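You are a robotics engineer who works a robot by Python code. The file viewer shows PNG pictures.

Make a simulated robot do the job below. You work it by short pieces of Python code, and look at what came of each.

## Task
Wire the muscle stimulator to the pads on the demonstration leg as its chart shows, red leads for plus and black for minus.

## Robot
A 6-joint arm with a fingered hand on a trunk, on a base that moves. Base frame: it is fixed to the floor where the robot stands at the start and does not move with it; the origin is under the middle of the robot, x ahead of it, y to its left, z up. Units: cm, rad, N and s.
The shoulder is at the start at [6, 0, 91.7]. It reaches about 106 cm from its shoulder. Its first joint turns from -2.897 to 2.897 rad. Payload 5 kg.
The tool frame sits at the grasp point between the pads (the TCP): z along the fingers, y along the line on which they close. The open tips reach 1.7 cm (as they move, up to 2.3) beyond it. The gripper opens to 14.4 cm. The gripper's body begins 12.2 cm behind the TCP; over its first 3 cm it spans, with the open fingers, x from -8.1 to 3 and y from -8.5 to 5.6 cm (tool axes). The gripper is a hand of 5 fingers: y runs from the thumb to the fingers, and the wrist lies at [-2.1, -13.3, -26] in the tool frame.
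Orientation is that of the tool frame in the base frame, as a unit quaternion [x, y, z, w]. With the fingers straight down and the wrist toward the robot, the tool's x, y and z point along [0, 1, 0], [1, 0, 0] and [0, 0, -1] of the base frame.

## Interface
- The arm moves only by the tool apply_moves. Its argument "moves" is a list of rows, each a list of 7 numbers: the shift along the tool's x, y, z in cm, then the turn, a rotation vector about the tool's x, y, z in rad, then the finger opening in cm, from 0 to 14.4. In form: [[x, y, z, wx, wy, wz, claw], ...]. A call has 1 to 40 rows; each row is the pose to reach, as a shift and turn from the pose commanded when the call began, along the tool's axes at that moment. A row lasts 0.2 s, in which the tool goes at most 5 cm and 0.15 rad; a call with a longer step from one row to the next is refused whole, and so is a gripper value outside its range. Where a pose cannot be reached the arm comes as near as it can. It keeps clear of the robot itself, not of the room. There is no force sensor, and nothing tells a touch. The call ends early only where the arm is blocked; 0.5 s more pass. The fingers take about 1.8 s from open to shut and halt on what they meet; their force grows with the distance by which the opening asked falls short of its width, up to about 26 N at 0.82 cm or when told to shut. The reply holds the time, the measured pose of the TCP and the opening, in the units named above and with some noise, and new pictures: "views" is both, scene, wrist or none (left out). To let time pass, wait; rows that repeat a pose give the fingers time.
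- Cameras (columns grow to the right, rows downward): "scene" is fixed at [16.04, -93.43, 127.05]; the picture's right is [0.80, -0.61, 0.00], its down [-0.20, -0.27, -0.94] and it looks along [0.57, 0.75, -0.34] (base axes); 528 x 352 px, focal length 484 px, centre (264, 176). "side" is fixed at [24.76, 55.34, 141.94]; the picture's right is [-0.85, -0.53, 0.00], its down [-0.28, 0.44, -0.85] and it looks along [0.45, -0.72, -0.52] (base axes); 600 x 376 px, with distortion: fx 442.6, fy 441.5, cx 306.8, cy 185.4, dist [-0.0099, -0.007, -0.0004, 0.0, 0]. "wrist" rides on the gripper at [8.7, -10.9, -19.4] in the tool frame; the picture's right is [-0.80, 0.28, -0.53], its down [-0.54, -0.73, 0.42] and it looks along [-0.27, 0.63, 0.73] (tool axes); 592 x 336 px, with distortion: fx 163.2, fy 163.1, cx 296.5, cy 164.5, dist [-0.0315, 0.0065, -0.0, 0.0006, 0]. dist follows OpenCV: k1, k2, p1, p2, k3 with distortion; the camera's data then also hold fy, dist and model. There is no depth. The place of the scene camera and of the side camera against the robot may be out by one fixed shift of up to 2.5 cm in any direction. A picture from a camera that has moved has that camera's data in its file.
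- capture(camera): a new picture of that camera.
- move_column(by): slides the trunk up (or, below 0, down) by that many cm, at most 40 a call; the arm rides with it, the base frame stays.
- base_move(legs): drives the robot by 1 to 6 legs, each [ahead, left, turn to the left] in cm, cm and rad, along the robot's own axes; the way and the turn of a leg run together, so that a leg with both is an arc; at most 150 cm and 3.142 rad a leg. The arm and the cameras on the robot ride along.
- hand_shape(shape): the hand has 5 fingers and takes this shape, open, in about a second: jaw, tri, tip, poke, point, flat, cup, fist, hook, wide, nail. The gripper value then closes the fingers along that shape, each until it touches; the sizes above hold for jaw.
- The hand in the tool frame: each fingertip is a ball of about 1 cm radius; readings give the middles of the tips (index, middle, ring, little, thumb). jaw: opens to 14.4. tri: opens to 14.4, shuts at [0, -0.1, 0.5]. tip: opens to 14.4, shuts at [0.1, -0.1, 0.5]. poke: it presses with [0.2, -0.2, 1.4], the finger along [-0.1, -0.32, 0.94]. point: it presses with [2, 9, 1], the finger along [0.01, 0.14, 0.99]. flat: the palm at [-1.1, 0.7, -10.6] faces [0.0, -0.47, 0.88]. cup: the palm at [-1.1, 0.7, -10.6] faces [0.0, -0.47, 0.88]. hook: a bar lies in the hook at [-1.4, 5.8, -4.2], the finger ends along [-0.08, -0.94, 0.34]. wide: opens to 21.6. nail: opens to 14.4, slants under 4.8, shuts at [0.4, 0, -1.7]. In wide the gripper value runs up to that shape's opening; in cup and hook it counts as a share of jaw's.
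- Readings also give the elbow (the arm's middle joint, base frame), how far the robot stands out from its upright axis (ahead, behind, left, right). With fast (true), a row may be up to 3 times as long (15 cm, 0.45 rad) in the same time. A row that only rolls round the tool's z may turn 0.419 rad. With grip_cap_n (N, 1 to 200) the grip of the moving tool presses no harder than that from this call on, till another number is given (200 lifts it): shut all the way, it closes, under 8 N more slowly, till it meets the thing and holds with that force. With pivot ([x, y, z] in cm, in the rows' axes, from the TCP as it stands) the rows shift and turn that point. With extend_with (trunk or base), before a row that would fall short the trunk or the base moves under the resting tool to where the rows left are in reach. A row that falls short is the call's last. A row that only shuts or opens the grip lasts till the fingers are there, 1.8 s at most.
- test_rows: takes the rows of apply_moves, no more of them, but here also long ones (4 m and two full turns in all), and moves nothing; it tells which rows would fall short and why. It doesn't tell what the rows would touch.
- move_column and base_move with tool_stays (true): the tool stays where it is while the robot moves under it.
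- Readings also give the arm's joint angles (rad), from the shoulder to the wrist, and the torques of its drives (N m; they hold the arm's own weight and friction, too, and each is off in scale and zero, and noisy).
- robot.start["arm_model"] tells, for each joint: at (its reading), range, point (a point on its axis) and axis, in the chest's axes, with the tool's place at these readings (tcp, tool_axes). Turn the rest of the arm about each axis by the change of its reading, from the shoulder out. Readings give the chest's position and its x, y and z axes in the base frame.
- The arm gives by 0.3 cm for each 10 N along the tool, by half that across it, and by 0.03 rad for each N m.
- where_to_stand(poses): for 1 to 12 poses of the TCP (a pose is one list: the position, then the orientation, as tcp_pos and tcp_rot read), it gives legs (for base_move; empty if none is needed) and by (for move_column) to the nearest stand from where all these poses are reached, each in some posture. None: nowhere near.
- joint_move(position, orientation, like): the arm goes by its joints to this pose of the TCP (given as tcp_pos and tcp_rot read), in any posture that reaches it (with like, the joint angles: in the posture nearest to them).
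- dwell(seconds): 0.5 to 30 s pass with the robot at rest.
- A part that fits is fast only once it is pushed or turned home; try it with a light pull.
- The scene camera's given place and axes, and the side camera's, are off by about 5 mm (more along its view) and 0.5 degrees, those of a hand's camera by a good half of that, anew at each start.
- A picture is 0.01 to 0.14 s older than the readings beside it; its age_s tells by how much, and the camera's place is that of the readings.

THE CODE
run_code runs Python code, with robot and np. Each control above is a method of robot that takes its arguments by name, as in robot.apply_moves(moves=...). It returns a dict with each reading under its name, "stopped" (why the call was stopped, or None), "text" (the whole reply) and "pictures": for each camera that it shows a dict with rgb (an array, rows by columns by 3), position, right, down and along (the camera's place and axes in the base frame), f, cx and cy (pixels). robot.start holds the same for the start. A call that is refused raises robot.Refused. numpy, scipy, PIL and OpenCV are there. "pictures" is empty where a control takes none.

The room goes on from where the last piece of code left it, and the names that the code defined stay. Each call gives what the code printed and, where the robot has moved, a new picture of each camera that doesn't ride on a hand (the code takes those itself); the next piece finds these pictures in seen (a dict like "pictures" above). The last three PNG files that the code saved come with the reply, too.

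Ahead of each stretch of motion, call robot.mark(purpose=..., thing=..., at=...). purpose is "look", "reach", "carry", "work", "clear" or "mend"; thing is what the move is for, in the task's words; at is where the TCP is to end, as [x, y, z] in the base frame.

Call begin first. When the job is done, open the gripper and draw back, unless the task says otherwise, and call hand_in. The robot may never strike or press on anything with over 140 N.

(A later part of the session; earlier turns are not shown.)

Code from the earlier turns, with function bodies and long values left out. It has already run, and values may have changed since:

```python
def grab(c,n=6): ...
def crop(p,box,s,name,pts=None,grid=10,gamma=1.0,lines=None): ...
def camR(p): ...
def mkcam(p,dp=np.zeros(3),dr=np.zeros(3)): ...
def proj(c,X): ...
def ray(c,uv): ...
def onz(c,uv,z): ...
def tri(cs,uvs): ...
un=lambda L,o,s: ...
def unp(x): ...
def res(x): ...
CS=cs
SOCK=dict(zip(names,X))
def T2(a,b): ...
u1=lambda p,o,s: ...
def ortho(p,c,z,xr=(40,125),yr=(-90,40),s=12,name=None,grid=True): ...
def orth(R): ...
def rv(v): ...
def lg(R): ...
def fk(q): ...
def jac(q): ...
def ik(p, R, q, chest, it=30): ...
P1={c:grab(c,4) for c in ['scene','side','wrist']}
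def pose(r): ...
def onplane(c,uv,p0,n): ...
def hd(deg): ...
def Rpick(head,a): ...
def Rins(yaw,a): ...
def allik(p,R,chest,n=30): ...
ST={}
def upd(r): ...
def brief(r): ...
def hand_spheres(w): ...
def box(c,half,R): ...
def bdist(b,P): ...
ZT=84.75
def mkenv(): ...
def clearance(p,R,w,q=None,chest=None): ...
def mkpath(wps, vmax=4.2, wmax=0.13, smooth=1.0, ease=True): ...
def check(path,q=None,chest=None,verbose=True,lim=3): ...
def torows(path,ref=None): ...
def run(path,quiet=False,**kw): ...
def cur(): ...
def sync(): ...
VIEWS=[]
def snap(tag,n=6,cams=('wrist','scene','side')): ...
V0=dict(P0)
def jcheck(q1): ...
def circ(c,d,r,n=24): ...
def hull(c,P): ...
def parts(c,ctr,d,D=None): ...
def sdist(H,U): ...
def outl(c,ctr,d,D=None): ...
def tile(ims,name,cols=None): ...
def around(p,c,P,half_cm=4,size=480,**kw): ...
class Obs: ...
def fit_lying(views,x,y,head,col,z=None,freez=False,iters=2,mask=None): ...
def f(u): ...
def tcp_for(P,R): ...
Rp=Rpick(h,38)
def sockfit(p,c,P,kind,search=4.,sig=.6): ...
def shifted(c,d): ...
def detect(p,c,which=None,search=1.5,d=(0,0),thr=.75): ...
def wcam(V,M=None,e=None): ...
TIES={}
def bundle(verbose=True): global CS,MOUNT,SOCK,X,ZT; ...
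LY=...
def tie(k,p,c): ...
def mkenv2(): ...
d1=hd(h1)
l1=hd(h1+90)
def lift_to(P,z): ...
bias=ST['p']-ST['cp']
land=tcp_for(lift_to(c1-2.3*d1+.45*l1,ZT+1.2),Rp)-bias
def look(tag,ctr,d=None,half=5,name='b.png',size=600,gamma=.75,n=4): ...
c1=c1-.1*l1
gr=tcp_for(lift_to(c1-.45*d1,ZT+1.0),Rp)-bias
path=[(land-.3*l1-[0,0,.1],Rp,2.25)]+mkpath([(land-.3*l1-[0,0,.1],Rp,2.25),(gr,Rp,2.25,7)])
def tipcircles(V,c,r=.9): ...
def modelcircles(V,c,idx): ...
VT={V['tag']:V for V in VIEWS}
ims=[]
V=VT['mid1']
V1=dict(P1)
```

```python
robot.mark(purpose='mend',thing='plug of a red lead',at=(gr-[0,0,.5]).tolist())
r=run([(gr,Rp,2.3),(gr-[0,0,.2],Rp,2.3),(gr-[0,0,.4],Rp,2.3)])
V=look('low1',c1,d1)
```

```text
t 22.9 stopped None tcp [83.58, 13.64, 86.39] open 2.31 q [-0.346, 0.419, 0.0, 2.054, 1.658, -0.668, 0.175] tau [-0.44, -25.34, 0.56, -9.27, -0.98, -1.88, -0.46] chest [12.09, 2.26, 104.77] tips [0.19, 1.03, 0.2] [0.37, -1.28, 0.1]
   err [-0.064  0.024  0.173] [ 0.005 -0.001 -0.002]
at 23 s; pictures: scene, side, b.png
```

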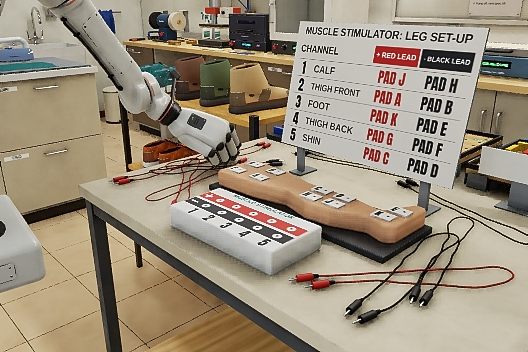

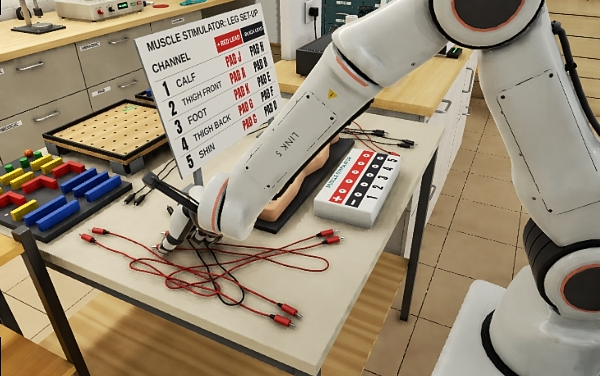

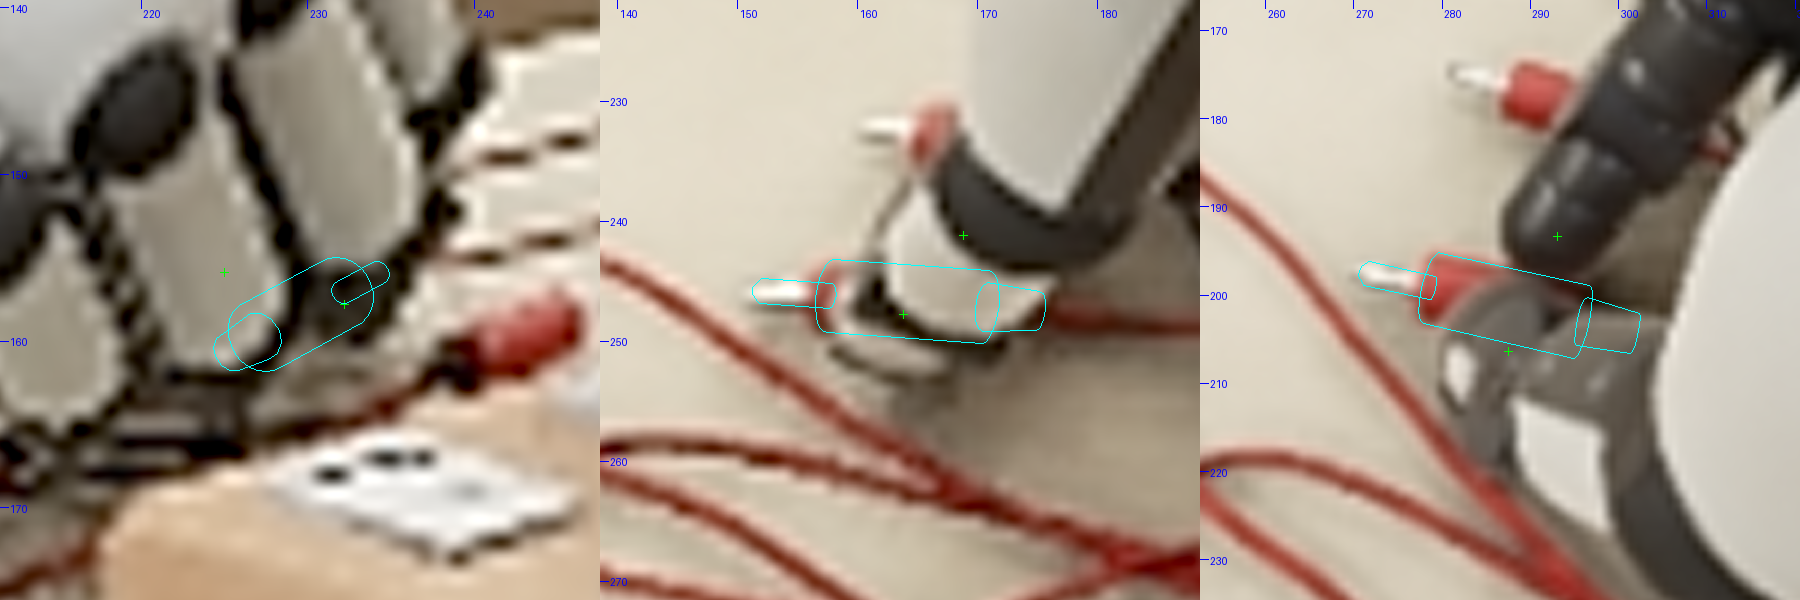

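```python
r=run([(gr+[0,0,.2],Rp,2.4),(gr+[0,0,.5],Rp,2.4)])
V=look('up1',c1,d1)
```

```text
t 23.9 stopped None tcp [83.55, 13.67, 87.1] open 2.3 q [-0.344, 0.405, 0.0, 2.053, 1.686, -0.668, 0.14] tau [-0.59, -27.69, 0.55, -11.84, -1.19, -1.92, -0.26] chest [12.12, 2.26, 104.77] tips [0.08, 1.77, 0.48] [0.09, -2.02, 0.42]
   err [-0.094  0.054 -0.017] [-0.     0.001 -0.002]
at 24 s; pictures: scene, side, b.png
```

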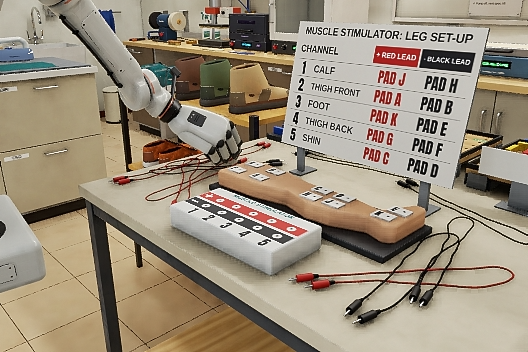

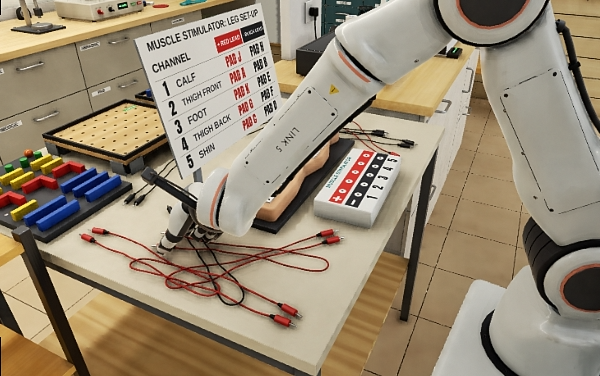

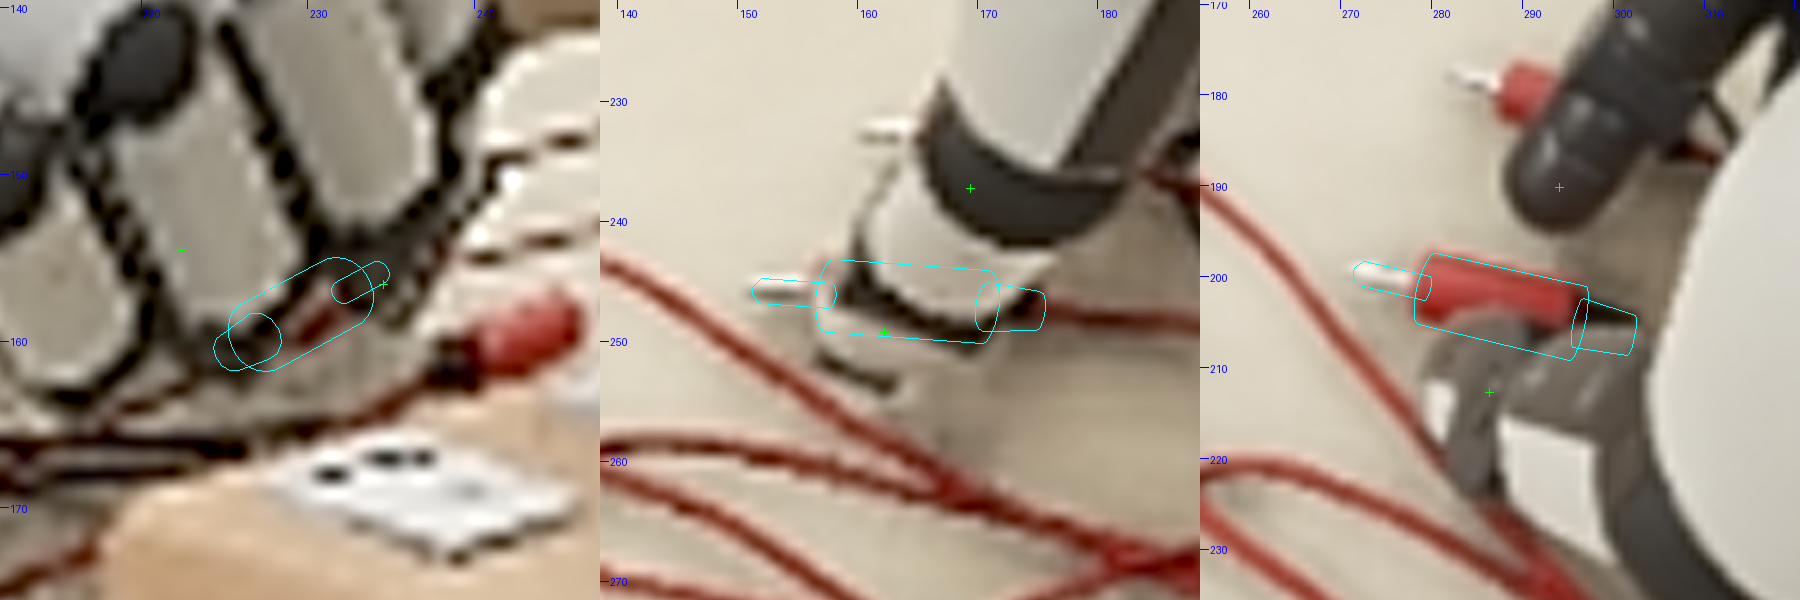

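```python
r=run([(gr+[0,0,.1],Rp,2.4),(gr-[0,0,.25],Rp,2.4),(gr-[0,0,.5],Rp,2.4)])
V=look('low2',c1,d1)
```

```text
t 25.0 stopped None tcp [83.65, 13.69, 86.58] open 2.22 q [-0.342, 0.417, 0.0, 2.053, 1.655, -0.668, 0.176] tau [-0.72, -21.04, 0.59, -7.83, -0.84, -1.32, -0.63] chest [12.06, 2.01, 104.66] tips [0.08, 1.77, 0.48] [0.13, -2.03, 0.42]
   err [0.006 0.074 0.463] [ 0.005 -0.005 -0.   ]
at 25 s; pictures: scene, side, b.png
```

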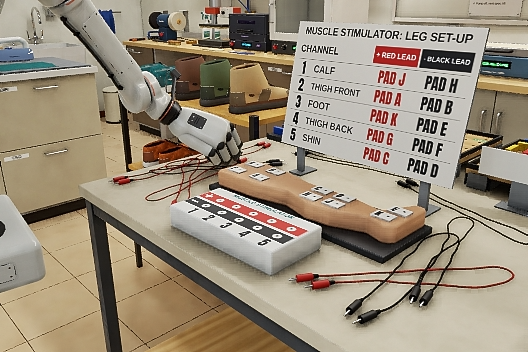

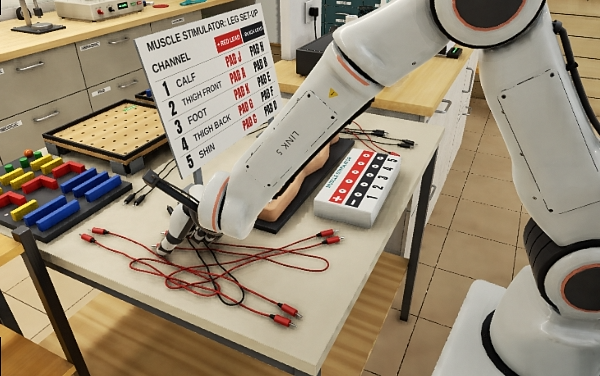

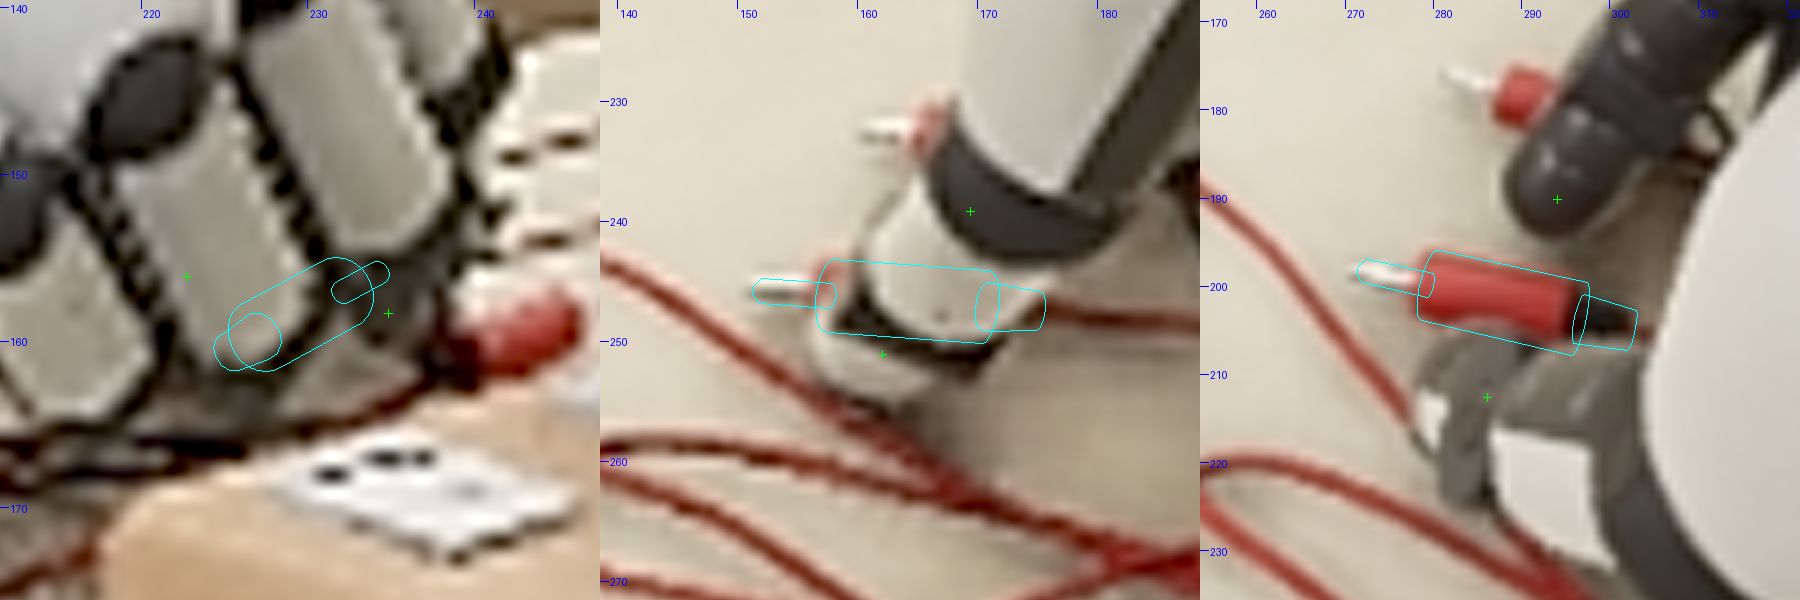

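```python
r=run([(gr-[0,0,.35],Rp,2.4),(gr-[0,0,.35],Rp,0)],grip_cap_n=7)
V=look('close2',c1,d1)
```

```text
t 25.9 stopped None tcp [83.61, 13.79, 86.56] open 1.86 q [-0.344, 0.421, 0.0, 2.051, 1.66, -0.667, 0.171] tau [0.4, -24.89, 1.0, -9.31, -0.96, -1.84, -0.51] chest [12.1, 2.03, 104.64] tips [0.16, 1.21, 0.35] [0.29, -1.49, 0.34]
   err [-0.034  0.174  0.293] [ 0.005 -0.002 -0.002]
at 27 s; pictures: scene, side, b.png
```

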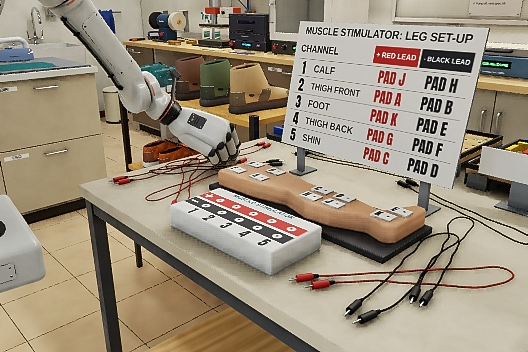

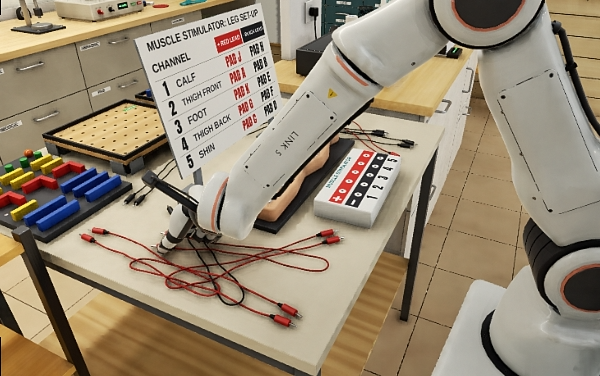

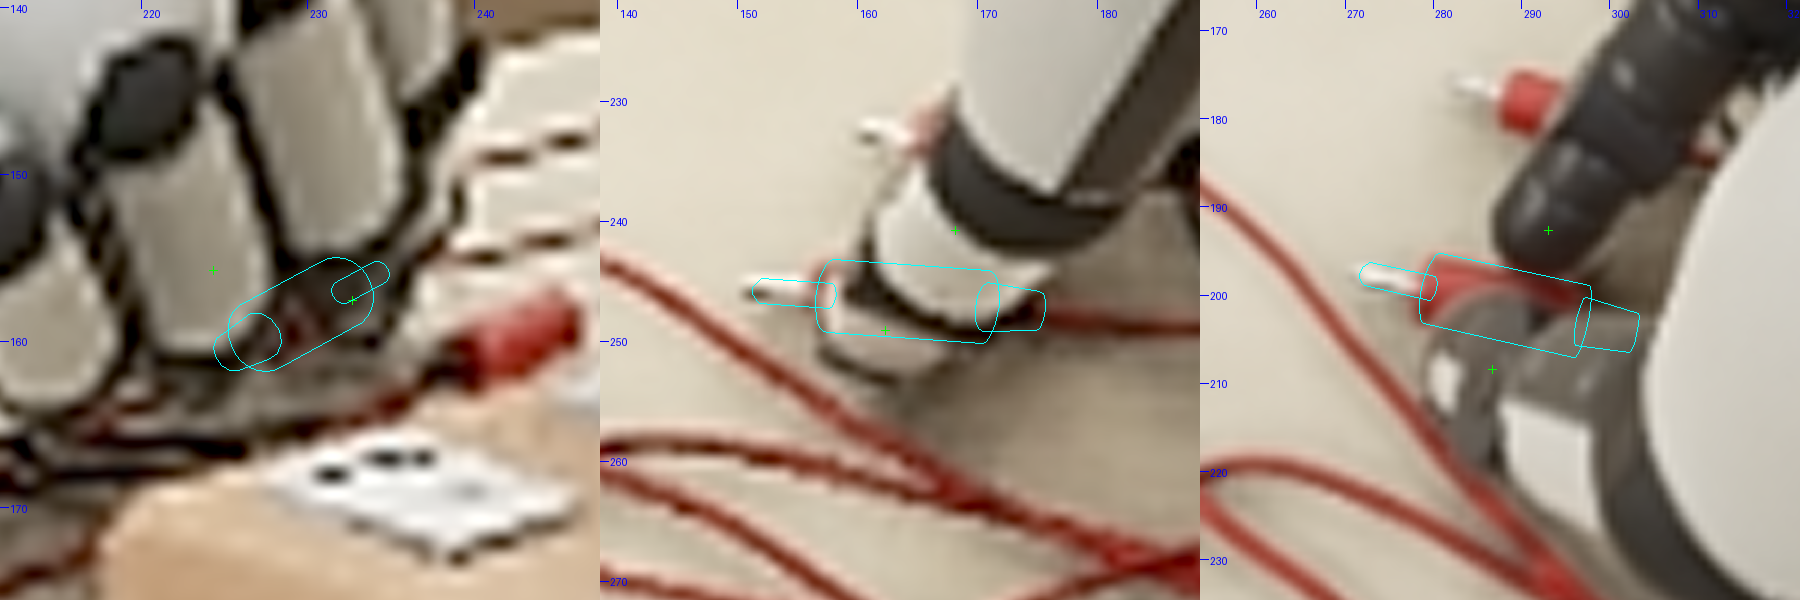

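```python
robot.mark(purpose='carry',thing='red lead, first plug, to pad A',at=(SOCK['A']+[0,0,3]).tolist())
r=run([(gr+[0,0,z],Rp,0) for z in [.2,.8,1.6,2.4]])
V=look('lift1',c1+[0,0,2.4],d1)
```

```text
t 28.6 stopped None tcp [83.56, 13.49, 89.0] open 0.0 q [-0.344, 0.367, 0.0, 2.049, 1.751, -0.667, 0.063] tau [-0.31, -26.41, 0.83, -12.17, -1.46, -1.8, -0.19] chest [12.08, 2.06, 104.74] tips [0.16, 0.92, 0.7] [-0.04, -1.02, 0.43]
   err [-0.084 -0.126 -0.017] [ 0.002  0.001 -0.001]
at 29 s; pictures: scene, side, b.png
```

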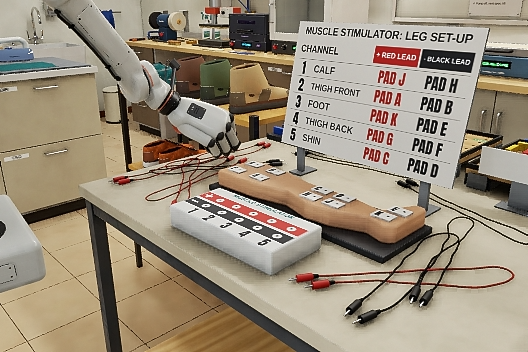

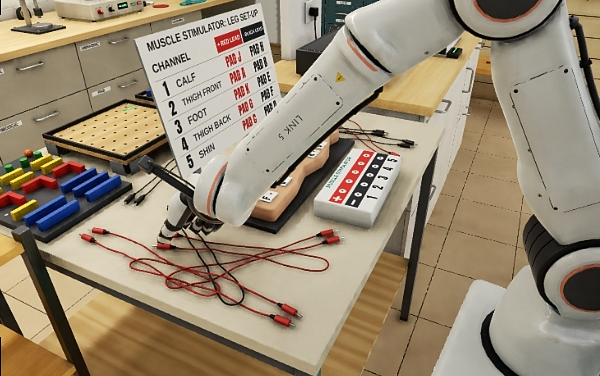

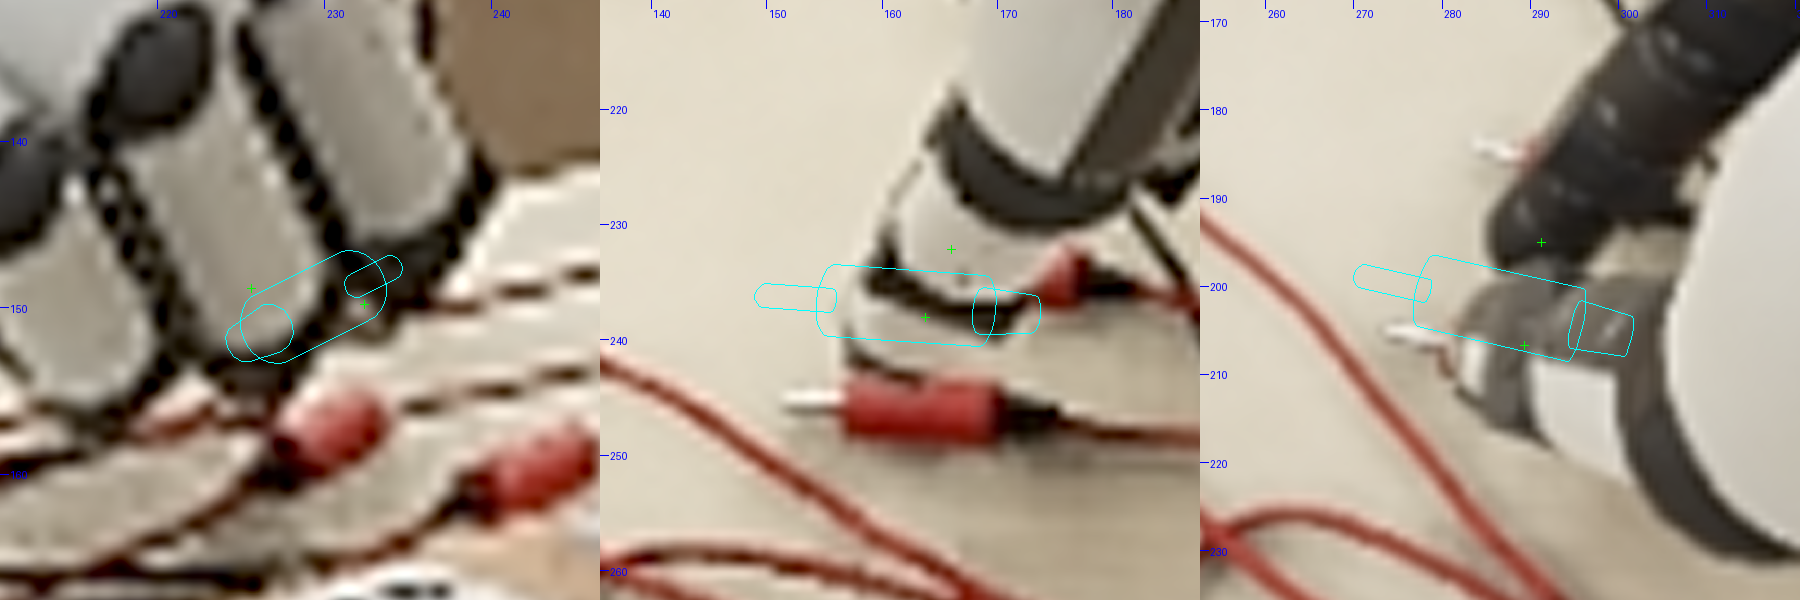

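```python
robot.mark(purpose='mend',thing='plug of a red lead',at=gr.tolist())
Rn=Rpick(26,25)
path=mkpath([cur(),(gr+[0,0,5],Rn,3)]); run(path,quiet=True)
r=upd(robot.hand_shape(shape='nail')); brief(r); print(r['fingertips'])
path=mkpath([(ST['cp'],ST['cR'],14.),(gr+[0,0,2.0],Rn,2.6)]); r=run(path); print(r['fingertips'])
V=look('nail0',c1+[0,0,3],None,half=6)
```

```text
t 30.8 stopped None tcp [83.67, 13.46, 91.59] open 13.92 q [-0.353, 0.367, 0.0, 1.861, 2.321, -0.827, -0.559] tau [-0.88, -28.66, 0.84, -13.11, -1.66, -0.86, -0.22] chest [12.08, 2.07, 104.75] tips [0.08, 8.14, 0.38] [0.05, -8.26, 0.34]
[[0.08, 8.14, 0.38], [-1.3, -0.44, -6.68], [-3.45, -1.01, -7.83], [-5.2, -1.14, -8.86], [0.05, -8.26, 0.34]]
t 34.6 stopped None tcp [83.66, 13.72, 88.54] open 2.66 q [-0.354, 0.415, 0.0, 1.874, 2.244, -0.792, -0.482] tau [-0.96, -29.28, 0.47, -12.4, -1.53, -1.03, -0.19] chest [12.09, 2.07, 104.74] tips [0.3, 2.36, -1.55] [0.32, -2.52, -1.74]
   err [ 0.016  0.104 -0.077] [0.003 0.002 0.004]
[[0.3, 2.36, -1.55], [-1.18, -0.56, -6.76], [-3.49, -0.98, -7.75], [-5.28, -1.26, -8.79], [0.32, -2.52, -1.74]]
at 35 s; pictures: scene, side, b.png
```

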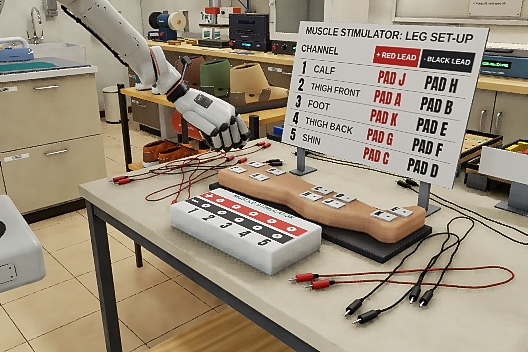

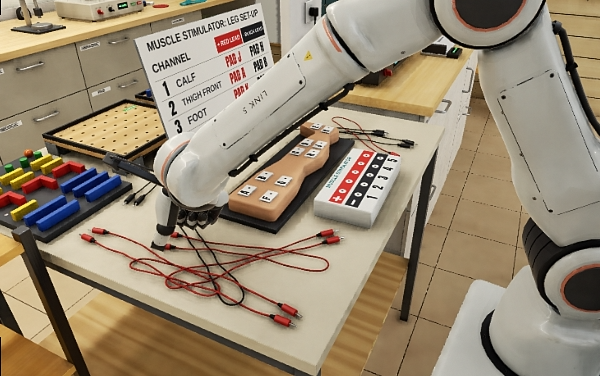

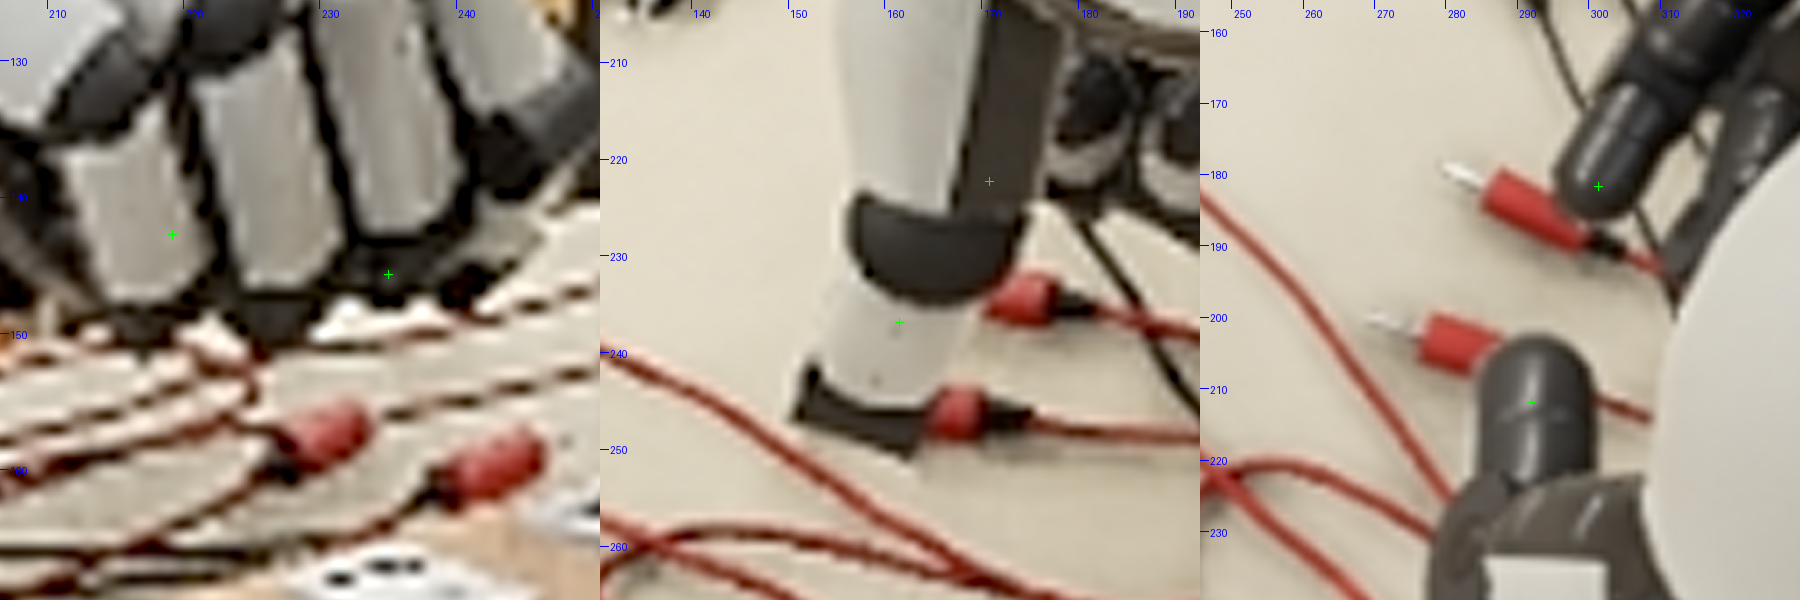

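```python
V=VIEWS[-1]; cw=wcam(V)
V['obs']=detect(V['wrist'],cw,thr=.8); print(V['obs'].keys())
crop(V['wrist'],(240,130,360,270),8,'a.png',gamma=.6)
crop(V['scene'],(195,115,260,172),18,'b.png',gamma=.55,lines=tipcircles(V,CS['scene']))
crop(V['side'],(135,180,235,265),12,'c.png',gamma=.55,lines=tipcircles(V,CS['side']))
print(onz(cw,np.array([[292.5,185.5],[279.5,179],[282,203.5],[269,200.3]]),ZT+.6))
print(onz(CS['scene'],np.array([[242.5,159.5],[229.8,157.5]]),ZT+.6))
```

```text
dict_keys(['R2', 'R3', 'R4', 'R5', 'B2', 'B3', 'B4', 'B5', 'B', 'C', 'H', 'J'])
[[86.14  10.648 85.844]
 [88.573 11.381 85.844]
 [85.022 14.252 85.844]
 [86.815 15.356 85.844]]
[[86.504 11.186 85.844]
 [84.756 14.769 85.844]]
at 35 s; pictures: a.png, b.png, c.png
```

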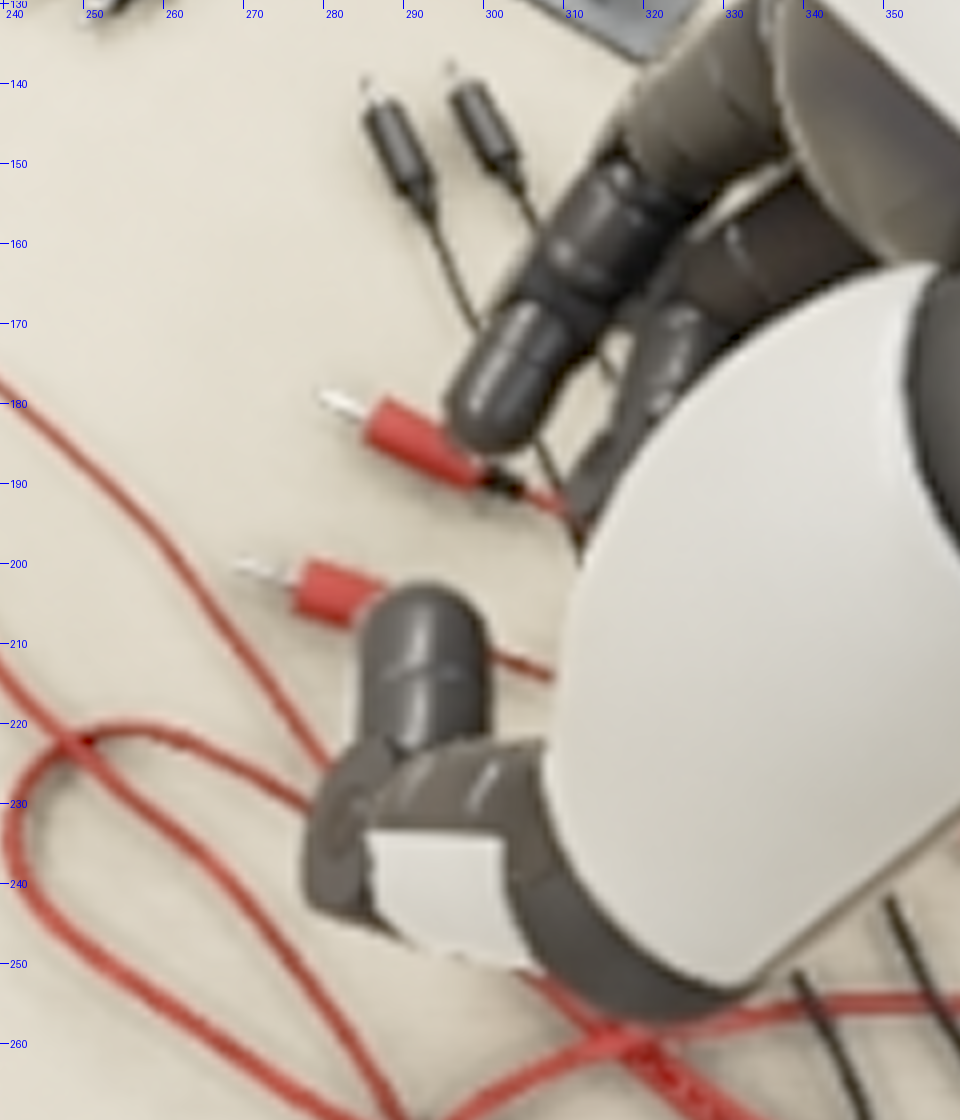

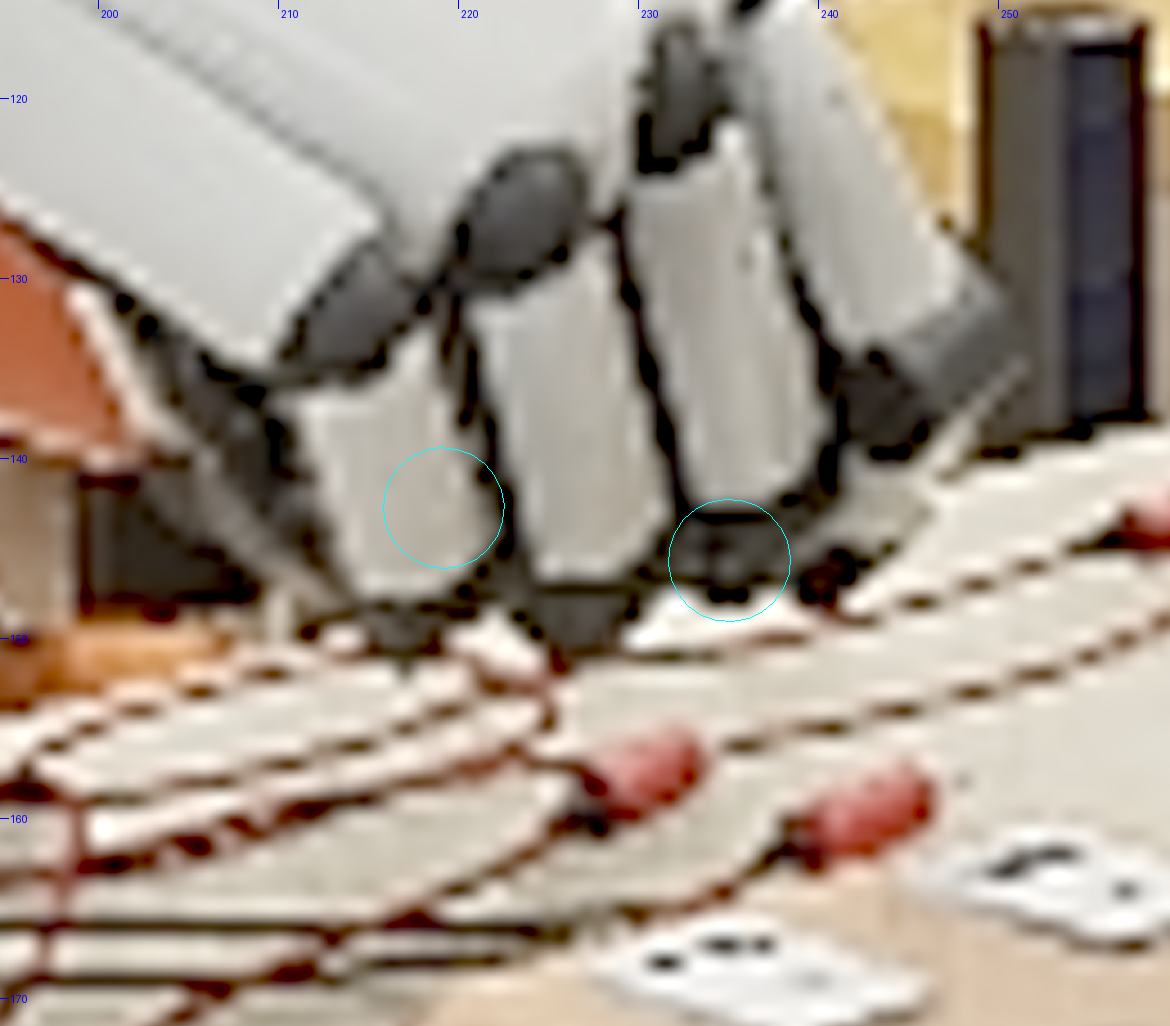

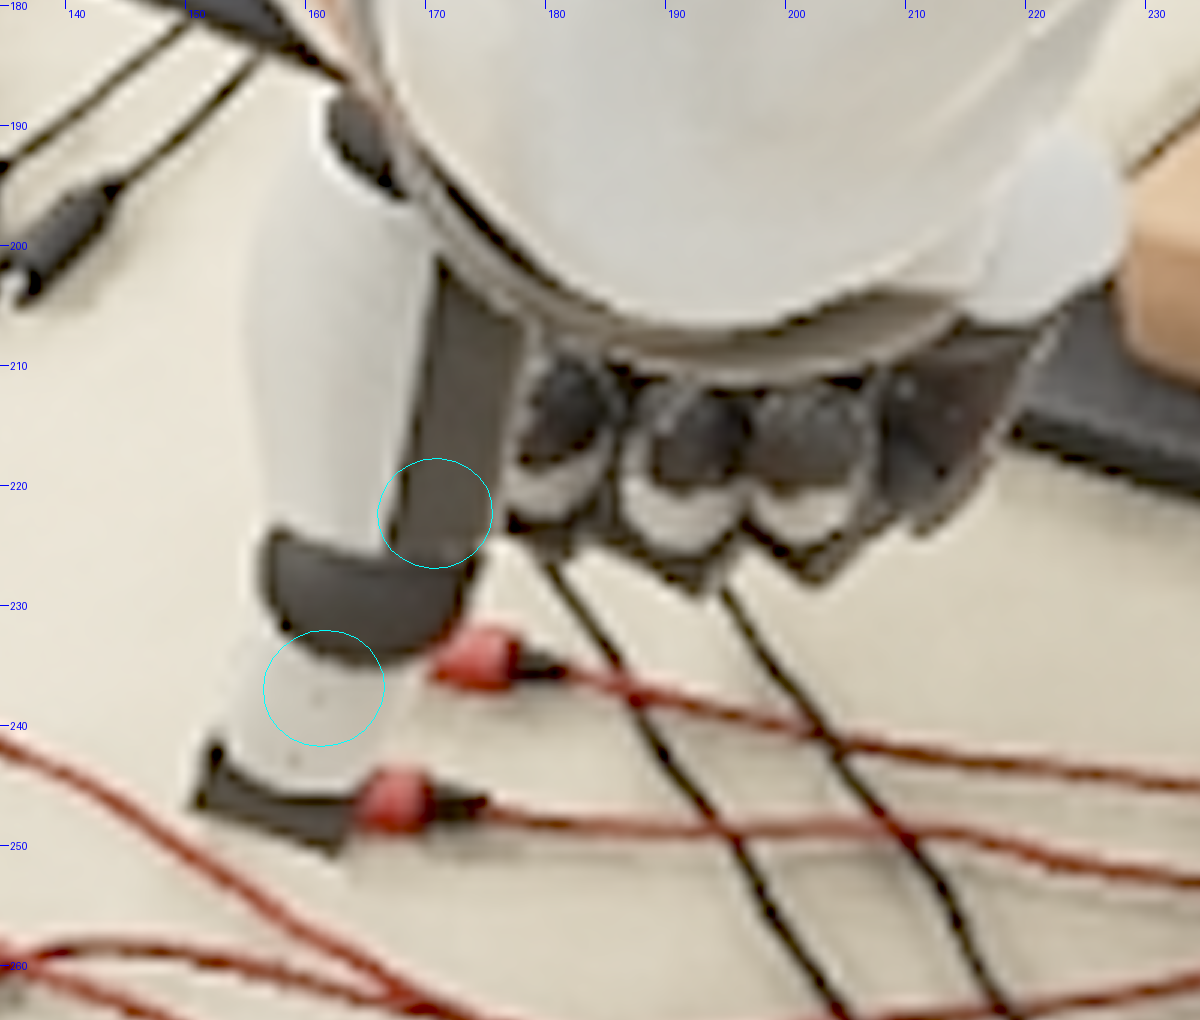

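```python
V['obs']={k:v for k,v in V['obs'].items()}
print({k:(v-proj(cw,SOCK[k])).round(1).tolist() for k,v in V['obs'].items()})
for k in ['RA1','RA2']:
    LY[k]=(TIES[k][0],TIES[k][1],LY[k][2],'r')
    ctr,hh,e=fit_lying([(V['wrist'],cw)],*LY[k],iters=3); V['obs'][k]=proj(cw,ctr); print(k,ctr,hh,e)
bundle()
cw=wcam(V); p,R=V['p'],V['R']
for nm,uv,xt in [('th tip',(292.5,210),.3),('th IP disc',(283,233),1.4),('idx tip',(301.5,180),.3),('idx DIP',(311,165),.5),('idx PIP',(321,148),.9)]:
    print(nm,R.T@(onplane(cw,uv,p+R[:,0]*xt,R[:,0])-p))
for nm,uv,yt in [('th IP corner a',(150.5,246.5),-6.5),('th IP corner b',(162.5,251),-6.5),('mid DIP',(181,226),0),('ring DIP',(193,229.5),-.5),('lit DIP',(202.5,228.5),-.5)]:
    P_=onplane(CS['side'],uv,p+R[:,1]*yt,R[:,1]); print(nm,R.T@(P_-p),P_[2])
for nm,uv,yt in [('lit PIP low',(217,152),2.5),('ring PIP low',(226,151.5),3.8),('mid PIP low',(235,148),5),('idx nail?',(240,148),2.6),('idx PIP',(244,140),6.5)]:
    P_=onplane(CS['scene'],uv,p+R[:,1]*yt,R[:,1]); print(nm,R.T@(P_-p),P_[2])
print((np.array(V['r']['fingertips'])@R.T+p)[[0,4]])
```

```text
{'R2': [-1.1, 0.1], 'R3': [-1.0, 0.2], 'R4': [-1.0, 0.2], 'R5': [-1.0, 0.2], 'B2': [-1.1, 0.2], 'B3': [-1.1, 0.2], 'B4': [-1.1, 0.2], 'B5': [-1.1, 0.2], 'B': [-0.5, 0.2], 'C': [-0.8, 0.2], 'H': [-0.9, 0.1], 'J': [-0.5, 0.3]}
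RA1 [99.585 20.507 85.844] 2.4900090886513646 0.138775100503386
RA2 [99.684 17.838 85.844] 17.070526706734498 0.15971162117015877
cost 45.14392822918073 mount [-0.208  0.12  -0.022  0.     0.004  0.006] sd [0.116 0.12  0.116 0.001 0.001 0.001]
z [89.765 90.697 85.772] sd [0.154 0.154 0.165 0.103 0.081] fixed [-0.002  1.497 -0.504  0.187  0.209 -0.286 -0.001  0.004  0.004 -0.187 -0.083  0.236  0.003  0.002 -0.002]
A [78.86  -6.086 90.697] R1 [ 61.686 -17.109  89.765] K [ 80.011 -43.098  90.697]
{'scene': 0.12, 'side': 0.1, 'start0': 0.09, 'col1': 0.11, 'base2': 0.09, 'mid13': 0.07, 'pre14': 0.05, 'nail05': 0.08}
E rms [0.047 0.022 0.028 0.001 0.001 0.   ]
th tip [ 0.3   -2.248 -1.635]
th IP disc [ 1.4   -5.912 -3.52 ]
idx tip [ 0.3    2.699 -1.404]
idx DIP [ 0.5    4.437 -3.345]
idx PIP [ 0.9    6.104 -5.586]
th IP corner a [ 1.043 -6.5   -2.345] 91.13347819730478
th IP corner b [-1.193 -6.5   -2.442] 90.27791886357859
mid DIP [-1.964  0.    -3.747] 91.1082504057778
ring DIP [-4.319 -0.5   -4.554] 90.84821948669654
lit DIP [-5.872 -0.5   -5.699] 91.23094014712584
lit PIP low [-7.632  2.5   -6.058] 90.801004833712
ring PIP low [-5.791  3.8   -4.886] 90.51039220579321
mid PIP low [-3.377  5.    -4.225] 90.92427811547682
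idx nail? [1.869 2.6   0.589] 88.78366620336601
idx PIP [-0.749  6.5   -4.965] 92.69830825374035
[[84.363 11.428 90.062]
 [82.151 15.778 90.263]]
at 35 s; pictures: none, as the robot has not moved
```

```python
def nomask(V,cw,rr=1.05):
    ft=np.array(V['r']['fingertips'])[[0,4]]@V['R'].T+V['p']; uv=proj(cw,ft); rad=rr*cw['fx']/((ft-cw['C'])@cw['R'][:,2])
    return lambda U:(np.linalg.norm(U-uv[0],axis=1)>rad[0]+.5)&(np.linalg.norm(U-uv[1],axis=1)>rad[1]+1.5)
ZT=85.1
c2,h2,e=fit_lying([(V['wrist'],cw)],86.14,10.65,18,'r',mask=nomask(V,cw),iters=3); print(c2,h2,e)
print(fit_lying([(V['wrist'],cw)],84.4,14.2,28,'r',mask=nomask(V,cw),iters=3))
PC=np.array([.31,-.08,-1.65]); A_=33
Rp=Rpick(h2,A_); d2=hd(h2); l2=hd(h2+90)
gr=tcp_for(lift_to(c2-.3*d2-.35*l2,ZT+1.3),Rp)
path=mkpath([cur(),(gr+[0,0,2.2],Rp,2.3,1.2),(gr+[0,0,.5],Rp,2.2,3)]); print(len(path))
r=run(path)
V=look('nail1',c2,d2)
```

```text
[86.033 10.546 85.7  ] 15.817061029934665 0.1166939370162468
(array([84.488, 14.127, 85.7  ]), np.float64(25.810704034179185), np.float64(0.10723676279947772))
6
t 36.1 stopped None tcp [86.43, 10.14, 85.24] open 2.24 q [-0.323, 0.525, 0.0, 1.864, 2.033, -0.808, -0.065] tau [-0.71, -30.61, 0.67, -11.05, -1.49, -1.63, -0.28] chest [12.09, 2.07, 104.75] tips [0.41, 2.18, -1.55] [0.34, -2.29, -1.85]
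   err [-0.046 -0.085 -0.107] [0.002 0.001 0.001]
at 36 s; pictures: scene, side, b.png
```

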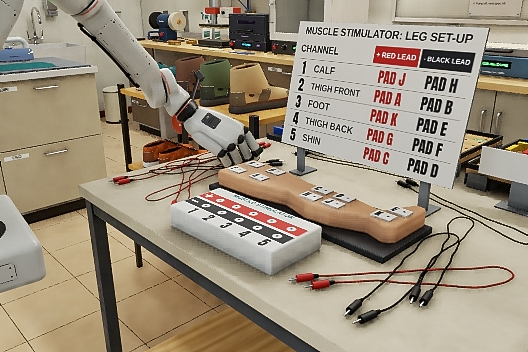

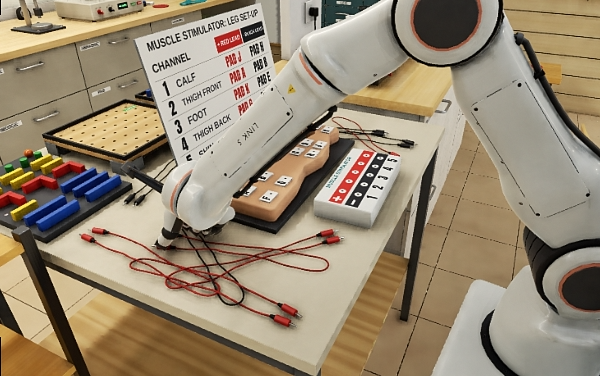

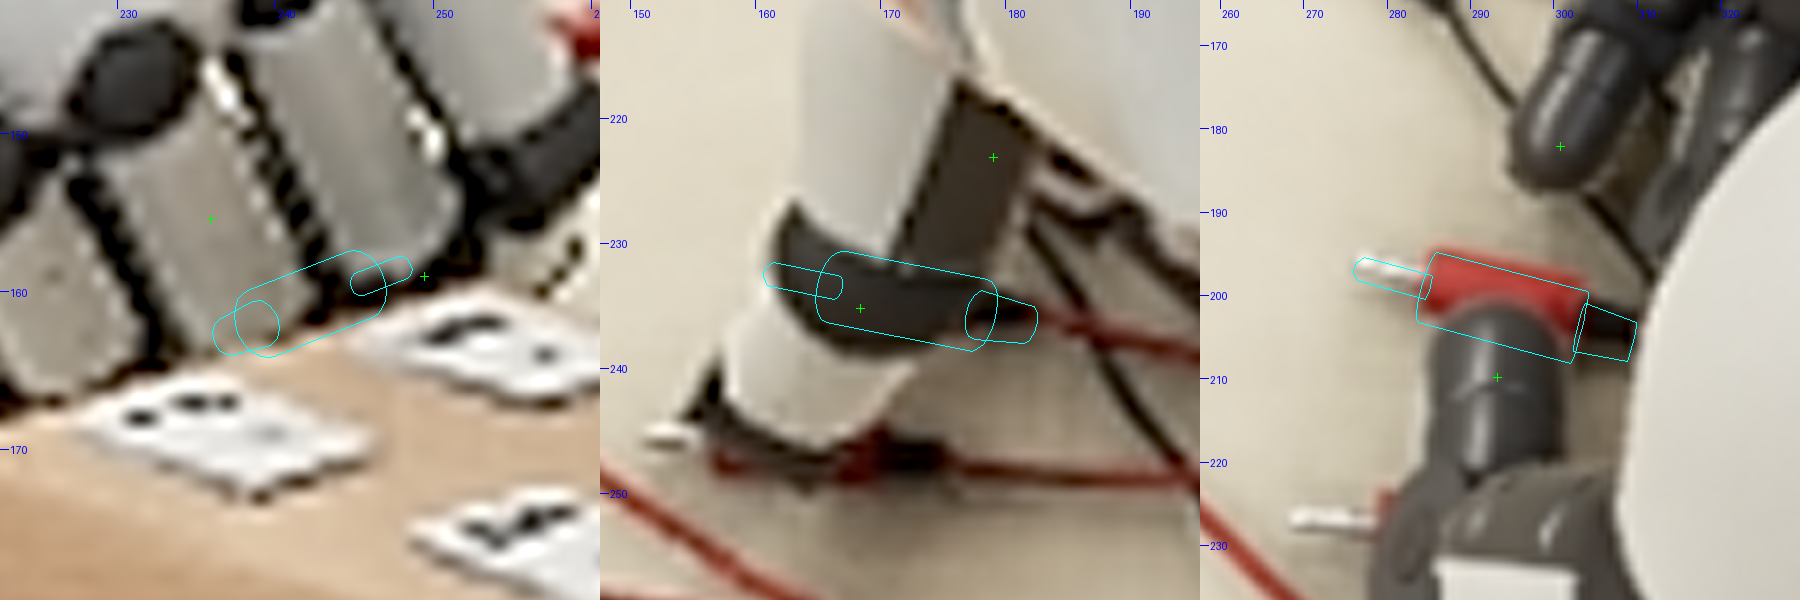

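```python
gr=gr+.25*d2+.1*l2
r=run([(gr+[0,0,.15],Rp,2.2),(gr-[0,0,.15],Rp,2.2),(gr-[0,0,.3],Rp,2.2)])
def tiph(r):
    p,R=pose(r); return (np.array(r['fingertips'])@R.T+p)[[0,4],2]
print(tiph(r))
r=run([(gr-[0,0,.3],Rp,0)],grip_cap_n=5); print(tiph(r))
V=look('nail2',c2,d2)
```

```text
t 37.3 stopped None tcp [86.7, 10.32, 85.14] open 2.29 q [-0.321, 0.532, 0.0, 1.855, 2.037, -0.796, -0.073] tau [-1.34, -23.2, 0.72, -7.41, -0.76, -0.72, -0.76] chest [12.13, 2.15, 104.73] tips [0.41, 2.18, -1.55] [0.51, -2.06, -1.86]
   err [ 0.011 -0.069  0.593] [0.011 0.002 0.004]
[86.638 87.   ]
t 38.9 stopped None tcp [86.73, 10.43, 84.97] open 0.43 q [-0.321, 0.536, 0.0, 1.854, 2.037, -0.799, -0.07] tau [-1.6, -24.56, 0.68, -7.58, -0.92, -0.98, -0.62] chest [12.16, 2.16, 104.72] tips [0.46, 1.19, -1.53] [0.53, -1.54, -1.92]
   err [0.041 0.041 0.423] [0.009 0.004 0.001]
[86.492 86.885]
at 39 s; pictures: scene, side, b.png
```

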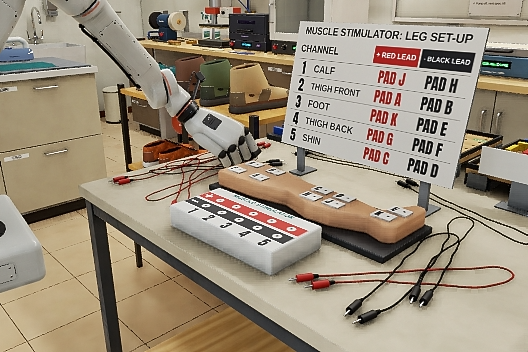

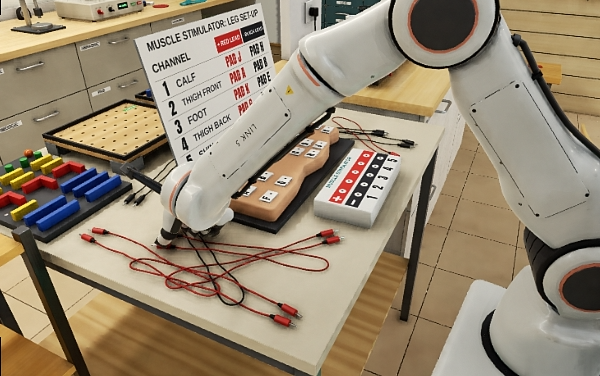

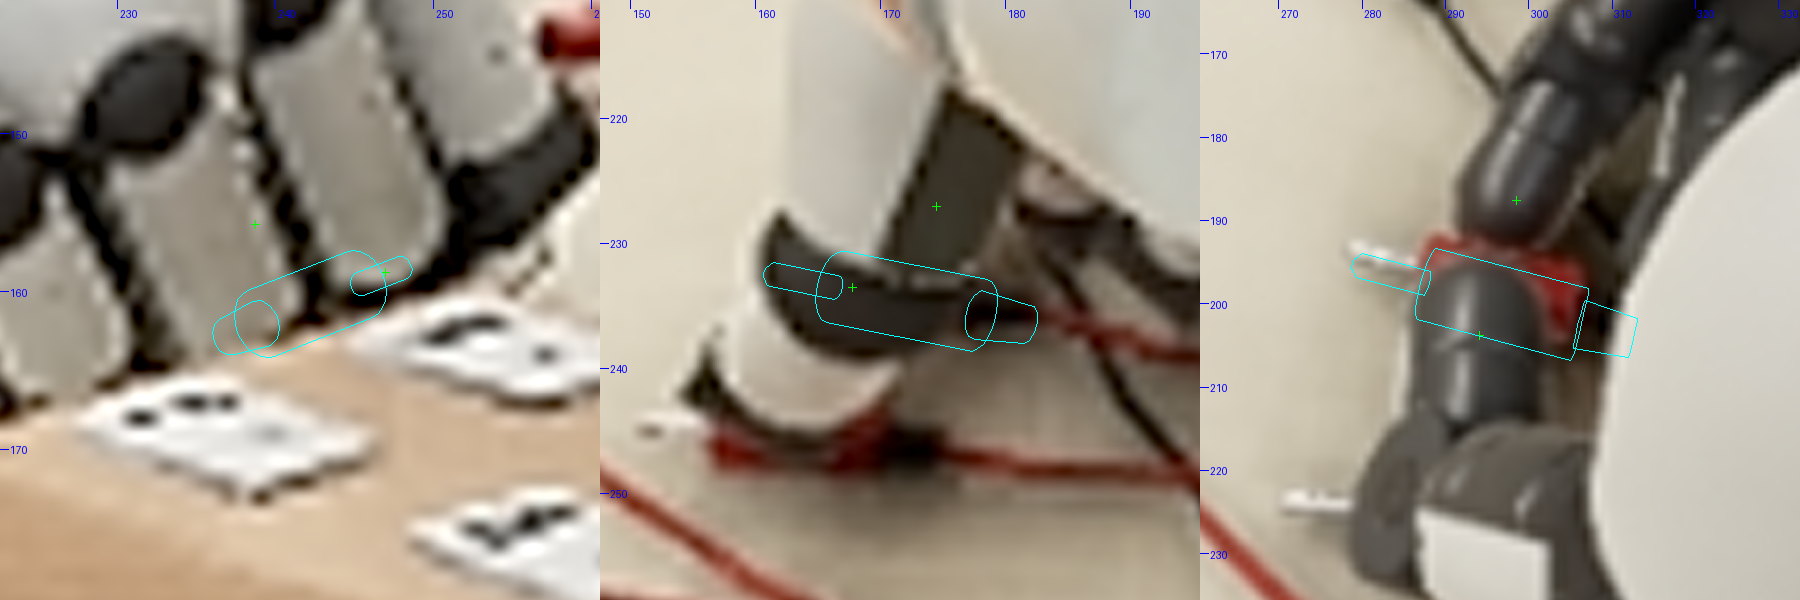

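```python
robot.mark(purpose='carry',thing='red lead, first plug, to pad A',at=(SOCK['A']+[0,0,3]).tolist())
r=run([(gr+[0,0,z],Rp,0) for z in [.3,1.0,1.8,2.6]]); print(tiph(r))
V=look('nail3',c2+[0,0,2.4],d2)
```

```text
t 40.1 stopped None tcp [86.63, 10.43, 87.48] open 0.39 q [-0.325, 0.492, 0.0, 1.85, 2.094, -0.826, -0.131] tau [-0.51, -29.29, 0.64, -12.51, -1.62, -1.59, -0.26] chest [12.06, 2.12, 104.7] tips [0.46, 1.19, -1.53] [0.41, -1.48, -1.78]
   err [-0.059  0.041  0.033] [-0.001  0.001  0.002]
[89.015 89.196]
at 40 s; pictures: scene, side, b.png
```

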